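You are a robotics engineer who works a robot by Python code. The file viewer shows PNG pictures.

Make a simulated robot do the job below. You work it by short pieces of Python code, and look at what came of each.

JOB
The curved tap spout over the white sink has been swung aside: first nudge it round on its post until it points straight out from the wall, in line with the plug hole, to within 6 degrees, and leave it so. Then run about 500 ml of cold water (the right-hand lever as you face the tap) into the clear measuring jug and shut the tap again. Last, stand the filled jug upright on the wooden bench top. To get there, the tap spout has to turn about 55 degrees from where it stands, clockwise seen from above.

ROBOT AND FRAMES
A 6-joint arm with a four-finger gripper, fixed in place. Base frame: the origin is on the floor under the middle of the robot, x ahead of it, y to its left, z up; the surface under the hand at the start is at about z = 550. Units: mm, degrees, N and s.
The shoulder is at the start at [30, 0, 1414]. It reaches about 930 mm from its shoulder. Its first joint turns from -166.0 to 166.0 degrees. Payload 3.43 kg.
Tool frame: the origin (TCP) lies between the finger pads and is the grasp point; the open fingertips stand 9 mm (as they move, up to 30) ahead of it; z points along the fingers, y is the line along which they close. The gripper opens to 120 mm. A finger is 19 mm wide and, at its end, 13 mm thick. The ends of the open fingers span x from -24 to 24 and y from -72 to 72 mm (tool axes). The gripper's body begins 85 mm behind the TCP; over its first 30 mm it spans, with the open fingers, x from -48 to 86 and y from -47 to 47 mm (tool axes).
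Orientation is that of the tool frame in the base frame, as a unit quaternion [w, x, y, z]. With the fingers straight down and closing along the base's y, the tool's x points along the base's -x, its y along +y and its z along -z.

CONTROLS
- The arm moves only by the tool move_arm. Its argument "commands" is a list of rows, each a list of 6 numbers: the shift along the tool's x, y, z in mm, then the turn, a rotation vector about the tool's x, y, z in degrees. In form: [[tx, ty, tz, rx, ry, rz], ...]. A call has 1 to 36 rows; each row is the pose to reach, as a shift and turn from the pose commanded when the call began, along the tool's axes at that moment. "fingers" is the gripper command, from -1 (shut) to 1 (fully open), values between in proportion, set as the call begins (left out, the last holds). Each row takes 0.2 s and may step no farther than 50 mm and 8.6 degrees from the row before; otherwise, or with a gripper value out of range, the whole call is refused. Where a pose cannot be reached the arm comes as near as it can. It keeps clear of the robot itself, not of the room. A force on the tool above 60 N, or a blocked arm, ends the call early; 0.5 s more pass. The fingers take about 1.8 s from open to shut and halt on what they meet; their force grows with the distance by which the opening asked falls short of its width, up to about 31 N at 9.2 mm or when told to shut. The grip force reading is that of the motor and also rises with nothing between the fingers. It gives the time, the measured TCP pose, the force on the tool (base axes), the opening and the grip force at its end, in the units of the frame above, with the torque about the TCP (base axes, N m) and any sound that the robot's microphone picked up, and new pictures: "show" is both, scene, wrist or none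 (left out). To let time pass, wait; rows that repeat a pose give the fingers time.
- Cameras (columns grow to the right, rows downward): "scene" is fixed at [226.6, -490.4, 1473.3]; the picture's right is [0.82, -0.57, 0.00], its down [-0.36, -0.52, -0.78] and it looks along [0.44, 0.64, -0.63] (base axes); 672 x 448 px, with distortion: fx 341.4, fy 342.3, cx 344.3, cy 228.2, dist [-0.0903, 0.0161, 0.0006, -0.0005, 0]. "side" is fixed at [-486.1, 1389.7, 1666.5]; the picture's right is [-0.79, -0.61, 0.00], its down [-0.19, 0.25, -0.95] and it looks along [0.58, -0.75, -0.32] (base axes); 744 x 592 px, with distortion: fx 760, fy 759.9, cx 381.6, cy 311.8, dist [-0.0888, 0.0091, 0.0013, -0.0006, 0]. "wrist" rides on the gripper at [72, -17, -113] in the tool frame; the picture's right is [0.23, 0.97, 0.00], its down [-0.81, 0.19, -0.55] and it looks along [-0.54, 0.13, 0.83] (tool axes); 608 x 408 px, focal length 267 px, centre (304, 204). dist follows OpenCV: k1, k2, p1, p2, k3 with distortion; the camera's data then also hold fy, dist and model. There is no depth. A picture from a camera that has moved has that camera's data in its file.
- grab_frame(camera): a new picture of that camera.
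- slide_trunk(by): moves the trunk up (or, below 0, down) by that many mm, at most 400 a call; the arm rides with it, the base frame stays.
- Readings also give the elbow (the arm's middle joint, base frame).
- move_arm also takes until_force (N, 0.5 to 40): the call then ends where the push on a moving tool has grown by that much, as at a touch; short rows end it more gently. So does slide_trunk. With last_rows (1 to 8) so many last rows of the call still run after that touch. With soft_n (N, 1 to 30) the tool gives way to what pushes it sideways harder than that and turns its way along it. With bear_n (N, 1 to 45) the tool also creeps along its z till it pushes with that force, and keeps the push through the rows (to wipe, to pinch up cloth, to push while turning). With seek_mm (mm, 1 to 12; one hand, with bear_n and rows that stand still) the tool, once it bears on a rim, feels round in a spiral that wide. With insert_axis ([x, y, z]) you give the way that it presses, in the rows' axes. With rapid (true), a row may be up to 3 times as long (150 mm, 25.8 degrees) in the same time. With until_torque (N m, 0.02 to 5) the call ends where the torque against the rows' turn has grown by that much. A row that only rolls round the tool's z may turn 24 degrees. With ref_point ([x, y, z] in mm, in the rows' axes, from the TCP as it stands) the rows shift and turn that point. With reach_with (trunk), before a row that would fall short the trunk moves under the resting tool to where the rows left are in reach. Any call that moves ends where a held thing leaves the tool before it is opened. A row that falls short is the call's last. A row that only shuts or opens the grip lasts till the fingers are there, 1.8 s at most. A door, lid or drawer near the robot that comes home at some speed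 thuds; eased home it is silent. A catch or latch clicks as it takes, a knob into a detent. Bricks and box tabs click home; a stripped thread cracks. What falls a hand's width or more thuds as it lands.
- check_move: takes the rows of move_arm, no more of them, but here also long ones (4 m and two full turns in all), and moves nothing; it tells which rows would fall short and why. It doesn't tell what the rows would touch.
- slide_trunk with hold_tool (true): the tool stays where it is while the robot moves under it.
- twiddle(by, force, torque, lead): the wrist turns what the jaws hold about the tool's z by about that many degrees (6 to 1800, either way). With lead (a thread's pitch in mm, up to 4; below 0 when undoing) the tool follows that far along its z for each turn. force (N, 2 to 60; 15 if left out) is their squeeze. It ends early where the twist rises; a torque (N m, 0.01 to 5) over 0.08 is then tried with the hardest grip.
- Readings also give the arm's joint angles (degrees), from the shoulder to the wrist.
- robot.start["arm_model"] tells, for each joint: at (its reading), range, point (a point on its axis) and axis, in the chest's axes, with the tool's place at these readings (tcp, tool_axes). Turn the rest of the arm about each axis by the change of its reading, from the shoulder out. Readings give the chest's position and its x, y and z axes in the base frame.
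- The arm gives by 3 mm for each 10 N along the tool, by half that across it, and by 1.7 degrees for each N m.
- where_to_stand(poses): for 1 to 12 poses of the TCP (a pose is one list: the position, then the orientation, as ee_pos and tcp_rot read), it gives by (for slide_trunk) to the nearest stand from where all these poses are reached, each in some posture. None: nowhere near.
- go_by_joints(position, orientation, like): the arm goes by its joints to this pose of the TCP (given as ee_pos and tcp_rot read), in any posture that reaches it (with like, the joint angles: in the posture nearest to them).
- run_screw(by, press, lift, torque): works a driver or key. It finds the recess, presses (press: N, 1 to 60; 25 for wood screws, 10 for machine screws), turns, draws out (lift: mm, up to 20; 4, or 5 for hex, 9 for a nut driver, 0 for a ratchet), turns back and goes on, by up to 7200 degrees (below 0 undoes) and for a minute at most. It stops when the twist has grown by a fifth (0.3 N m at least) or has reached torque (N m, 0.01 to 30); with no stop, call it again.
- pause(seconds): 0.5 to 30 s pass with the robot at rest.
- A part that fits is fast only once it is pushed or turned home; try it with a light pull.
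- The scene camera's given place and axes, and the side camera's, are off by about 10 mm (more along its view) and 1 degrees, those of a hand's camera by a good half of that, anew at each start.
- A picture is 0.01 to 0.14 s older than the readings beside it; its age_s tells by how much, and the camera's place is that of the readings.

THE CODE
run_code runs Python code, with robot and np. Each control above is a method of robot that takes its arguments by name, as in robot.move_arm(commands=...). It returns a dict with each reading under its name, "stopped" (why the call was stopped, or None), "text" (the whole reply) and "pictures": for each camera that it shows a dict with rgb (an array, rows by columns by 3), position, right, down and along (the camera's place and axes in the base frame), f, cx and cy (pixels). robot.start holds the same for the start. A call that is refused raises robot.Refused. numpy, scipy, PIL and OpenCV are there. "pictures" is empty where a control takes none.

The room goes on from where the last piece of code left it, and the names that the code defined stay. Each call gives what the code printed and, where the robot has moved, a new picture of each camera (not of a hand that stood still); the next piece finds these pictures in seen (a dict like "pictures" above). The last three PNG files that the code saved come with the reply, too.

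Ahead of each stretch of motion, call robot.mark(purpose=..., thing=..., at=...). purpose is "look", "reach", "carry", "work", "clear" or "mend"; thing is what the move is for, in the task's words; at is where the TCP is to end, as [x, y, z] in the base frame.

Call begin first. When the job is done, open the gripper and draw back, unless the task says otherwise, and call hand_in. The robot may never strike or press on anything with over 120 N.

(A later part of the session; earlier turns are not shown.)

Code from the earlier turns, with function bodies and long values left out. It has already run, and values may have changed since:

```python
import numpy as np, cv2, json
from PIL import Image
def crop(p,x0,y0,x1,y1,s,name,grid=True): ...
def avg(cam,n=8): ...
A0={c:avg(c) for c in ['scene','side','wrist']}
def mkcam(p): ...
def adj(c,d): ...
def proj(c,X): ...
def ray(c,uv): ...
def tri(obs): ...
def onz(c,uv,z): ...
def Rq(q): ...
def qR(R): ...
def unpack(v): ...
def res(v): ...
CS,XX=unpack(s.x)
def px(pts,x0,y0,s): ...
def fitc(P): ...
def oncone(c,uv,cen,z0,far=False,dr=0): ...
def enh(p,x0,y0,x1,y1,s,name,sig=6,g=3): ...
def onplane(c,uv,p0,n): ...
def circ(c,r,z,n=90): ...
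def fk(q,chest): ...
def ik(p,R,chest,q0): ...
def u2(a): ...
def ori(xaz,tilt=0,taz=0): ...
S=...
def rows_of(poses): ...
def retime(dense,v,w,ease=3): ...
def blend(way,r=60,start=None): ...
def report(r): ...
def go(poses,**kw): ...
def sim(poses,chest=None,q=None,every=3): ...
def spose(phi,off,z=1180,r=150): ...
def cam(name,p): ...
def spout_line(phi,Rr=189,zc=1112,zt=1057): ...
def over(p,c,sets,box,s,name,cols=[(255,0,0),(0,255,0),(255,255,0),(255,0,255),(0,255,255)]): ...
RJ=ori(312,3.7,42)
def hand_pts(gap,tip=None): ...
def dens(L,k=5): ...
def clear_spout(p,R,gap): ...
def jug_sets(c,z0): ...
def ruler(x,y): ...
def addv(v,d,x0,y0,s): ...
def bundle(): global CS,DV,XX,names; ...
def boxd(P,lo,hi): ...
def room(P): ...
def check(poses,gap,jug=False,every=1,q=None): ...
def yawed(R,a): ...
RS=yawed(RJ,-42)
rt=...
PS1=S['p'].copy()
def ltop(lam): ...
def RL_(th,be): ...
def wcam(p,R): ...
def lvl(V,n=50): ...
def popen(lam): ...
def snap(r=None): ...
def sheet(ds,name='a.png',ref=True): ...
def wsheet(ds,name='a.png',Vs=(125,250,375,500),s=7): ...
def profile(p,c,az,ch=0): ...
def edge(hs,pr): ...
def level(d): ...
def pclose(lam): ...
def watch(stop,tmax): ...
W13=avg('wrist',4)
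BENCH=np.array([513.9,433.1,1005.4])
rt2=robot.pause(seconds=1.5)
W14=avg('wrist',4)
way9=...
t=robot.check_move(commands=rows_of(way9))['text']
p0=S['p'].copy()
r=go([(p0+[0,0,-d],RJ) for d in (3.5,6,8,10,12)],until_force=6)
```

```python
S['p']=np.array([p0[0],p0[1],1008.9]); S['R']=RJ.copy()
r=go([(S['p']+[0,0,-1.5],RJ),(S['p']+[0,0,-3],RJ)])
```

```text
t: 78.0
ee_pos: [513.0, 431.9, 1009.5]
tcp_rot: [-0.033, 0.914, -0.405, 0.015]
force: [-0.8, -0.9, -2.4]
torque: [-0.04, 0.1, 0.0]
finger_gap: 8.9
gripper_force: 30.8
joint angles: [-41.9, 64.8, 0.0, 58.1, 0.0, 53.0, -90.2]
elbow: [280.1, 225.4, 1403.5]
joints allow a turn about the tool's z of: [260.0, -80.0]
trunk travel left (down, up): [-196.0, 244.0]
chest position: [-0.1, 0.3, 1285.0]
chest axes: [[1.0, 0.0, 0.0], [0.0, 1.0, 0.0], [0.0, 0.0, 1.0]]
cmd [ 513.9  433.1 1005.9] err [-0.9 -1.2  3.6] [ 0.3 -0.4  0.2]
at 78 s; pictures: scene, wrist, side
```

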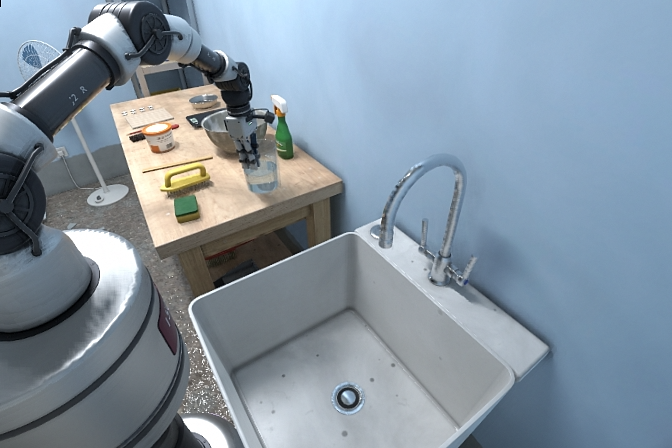

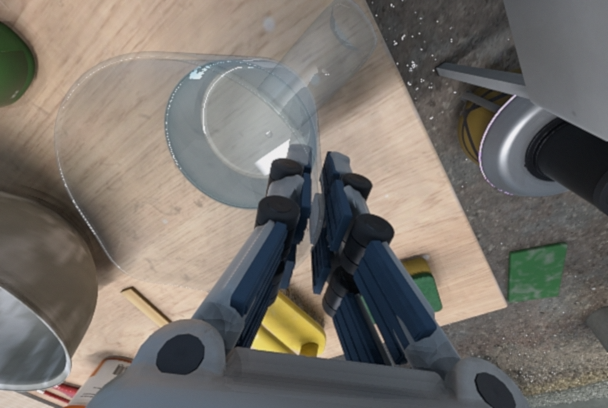

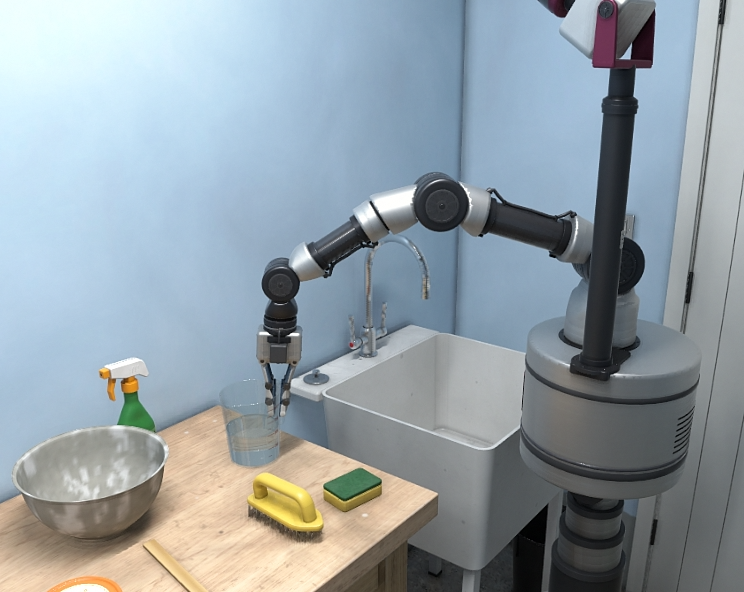

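```python
END=np.array([455,345,1190.])
robot.mark(purpose='clear',thing='filled measuring jug',at=[float(v) for v in END])
r=go([(S['p'].copy(),RJ)],fingers=-0.4)
wa=retime(blend([(S['p']-RJ[:,2]*105,RJ),(END,RJ)],r=35),32,8,2)
r=go(wa,fingers=1)
SDF=avg('side',16); SCF=avg('scene',12); WF=avg('wrist',6)
crop(SDF,205,365,295,475,10,'a.png')
over(SCF,CS['scene'],[spout_line(180,190,1112,1061),spout_line(186,190,1112,1061),spout_line(174,190,1112,1061)],(350,130,500,300),6,'b.png')
df=np.hstack([np.clip(128+2*(SCF['rgb'].astype(float)-A0['scene']['rgb']),0,255),np.clip(128+2*(SDF['rgb'][144:].astype(float)-A0['side']['rgb'][144:]),0,255)]).astype(np.uint8); Image.fromarray(df).save('c.png')
```

```text
t: 78.8
ee_pos: [513.4, 433.2, 1006.9]
tcp_rot: [-0.03, 0.914, -0.405, 0.015]
force: [0.4, -0.2, 0.0]
mean force: [-0.35, -0.3, -1.23]
torque: [0.01, -0.03, 0.02]
finger_gap: 36.4
gripper_force: 0.0
joint angles: [-41.9, 65.3, 0.0, 57.2, -0.1, 53.8, -90.1]
elbow: [277.9, 223.8, 1401.8]
joints allow a turn about the tool's z of: [260.0, -80.0]
trunk travel left (down, up): [-196.0, 244.0]
chest position: [-0.1, 0.3, 1285.0]
chest axes: [[1.0, 0.0, 0.0], [0.0, 1.0, 0.0], [0.0, 0.0, 1.0]]
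cmd [ 513.9  433.1 1005.9] err [-0.5  0.1  1. ] [-0.  -0.2  0.2]
t: 81.3
ee_pos: [453.7, 345.4, 1190.3]
tcp_rot: [-0.028, 0.913, -0.406, 0.014]
force: [0.6, -0.2, -1.2]
torque: [0.02, -0.02, -0.01]
finger_gap: 119.9
gripper_force: 0.0
joint angles: [-39.2, 33.4, 0.0, 84.8, 0.0, 58.2, -92.8]
elbow: [203.8, 142.2, 1557.4]
joints allow a turn about the tool's z of: [260.0, -80.0]
trunk travel left (down, up): [-196.0, 244.0]
chest position: [0.0, 0.4, 1285.0]
chest axes: [[1.0, 0.0, -0.0001], [0.0, 1.0, -0.0001], [0.0001, 0.0001, 1.0]]
cmd [ 455.  345. 1190.] err [-1.3  0.4  0.3] [-0.2 -0.   0. ]
at 81 s; pictures: scene, wrist, side, a.png, b.png, c.png
```

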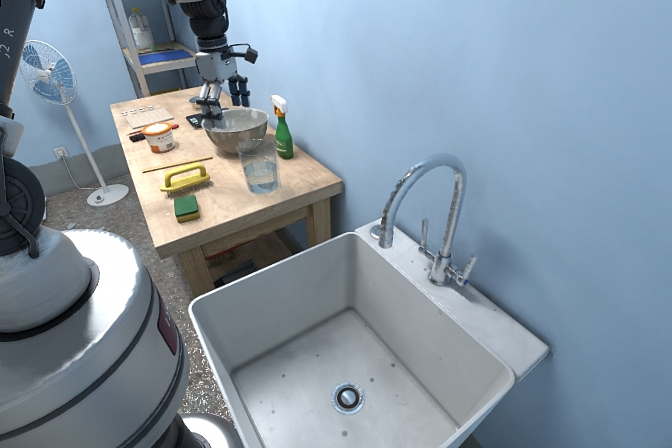

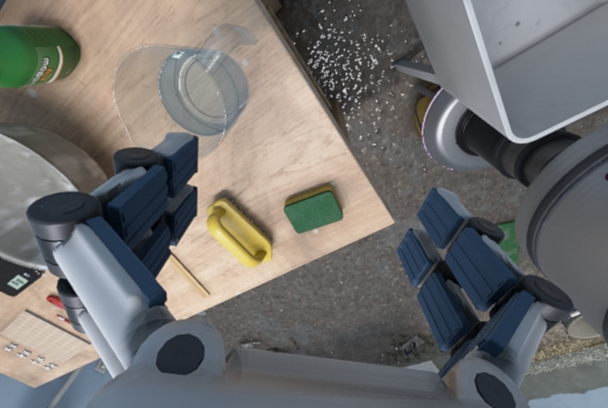

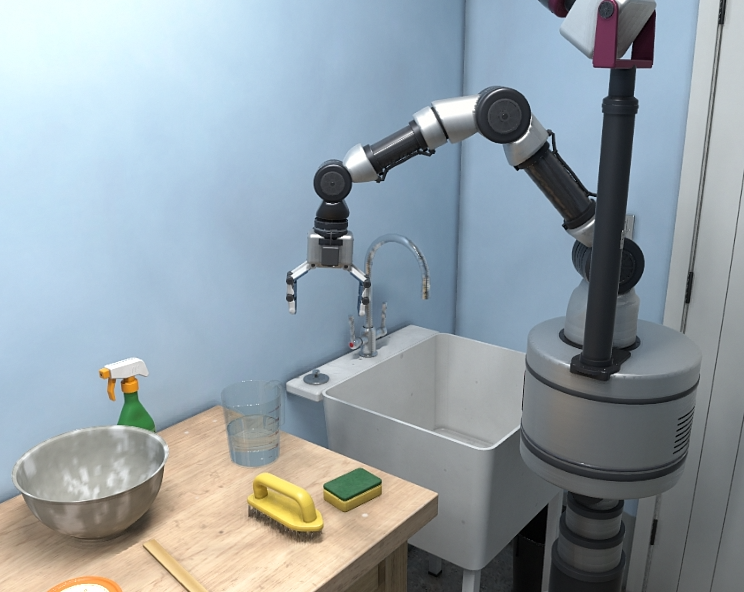

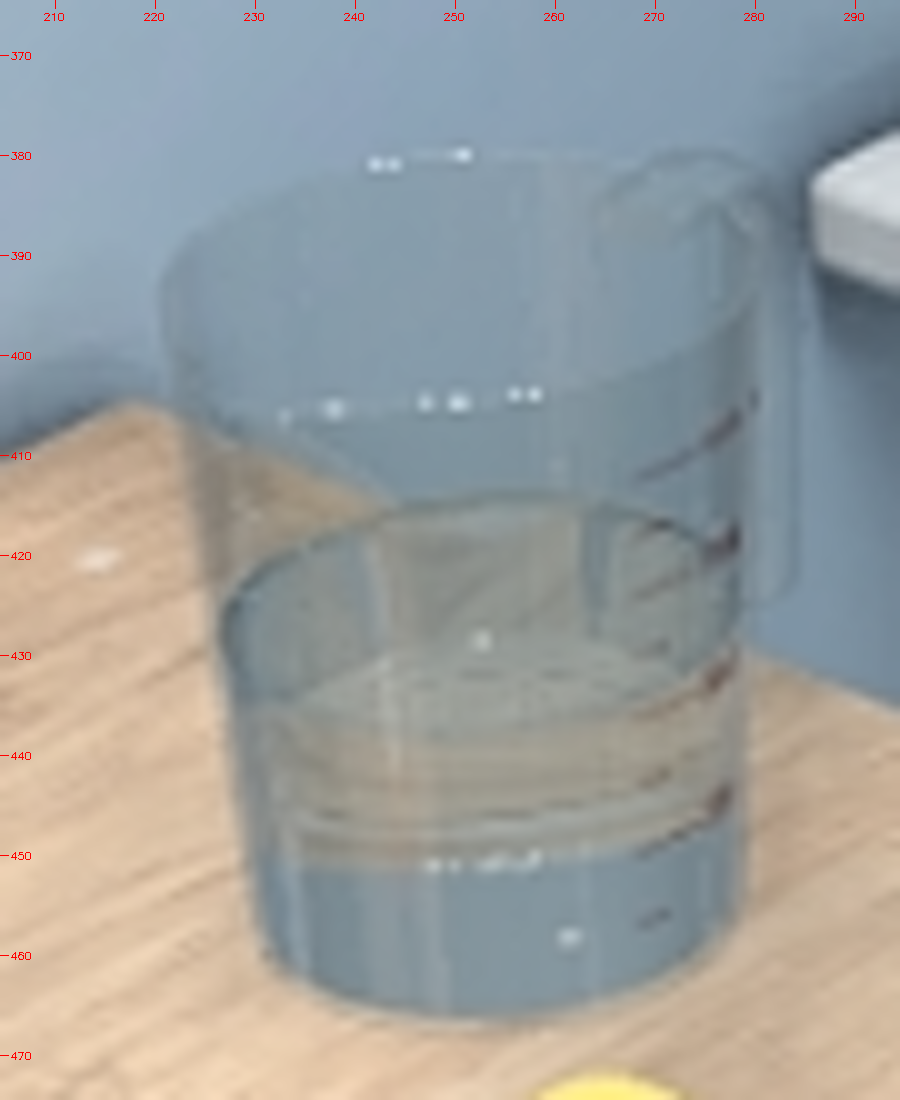

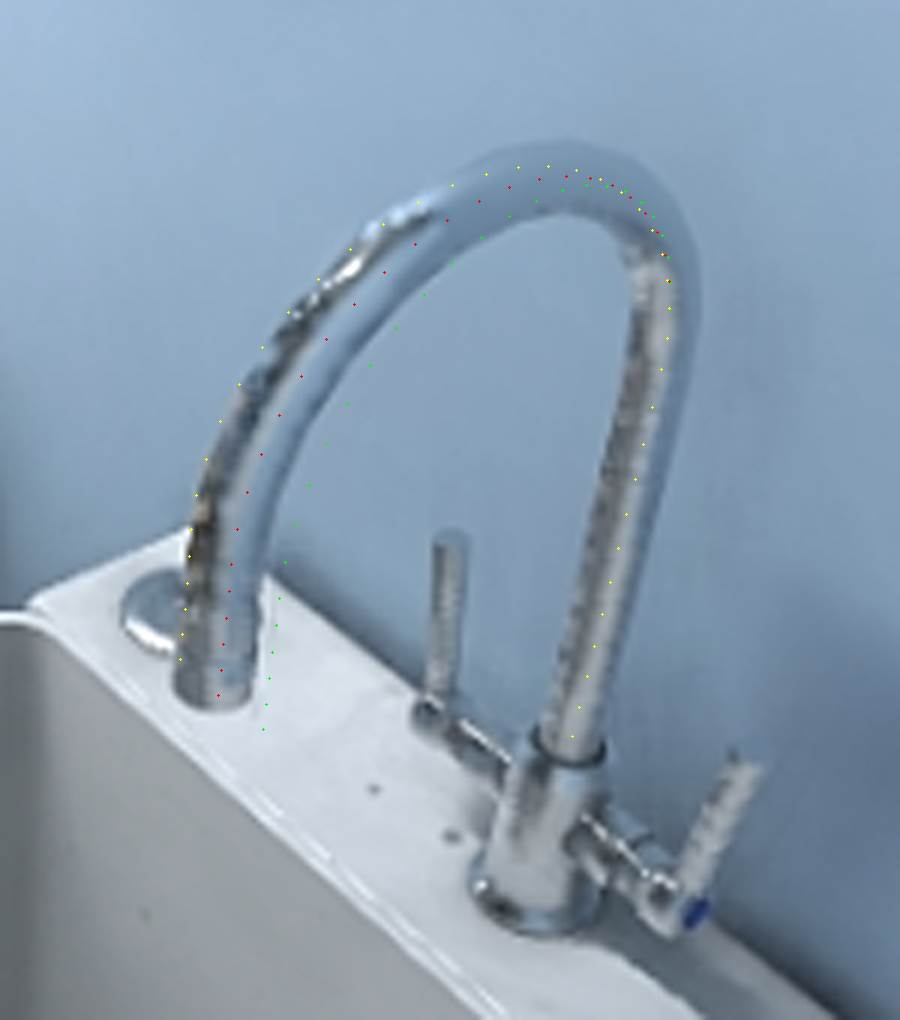

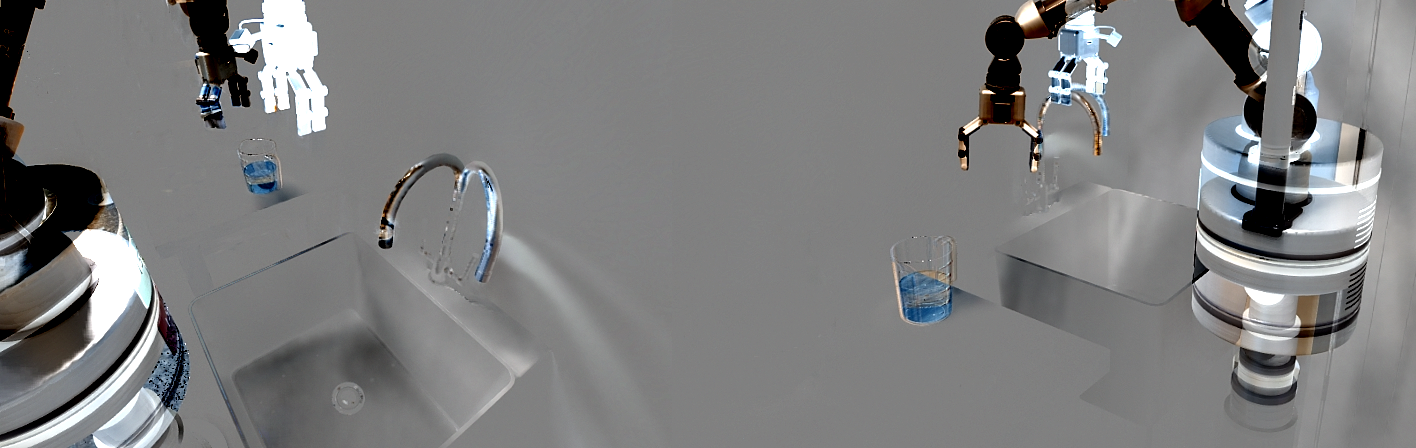

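Request:
hand_in()

```text
Handed in.
```

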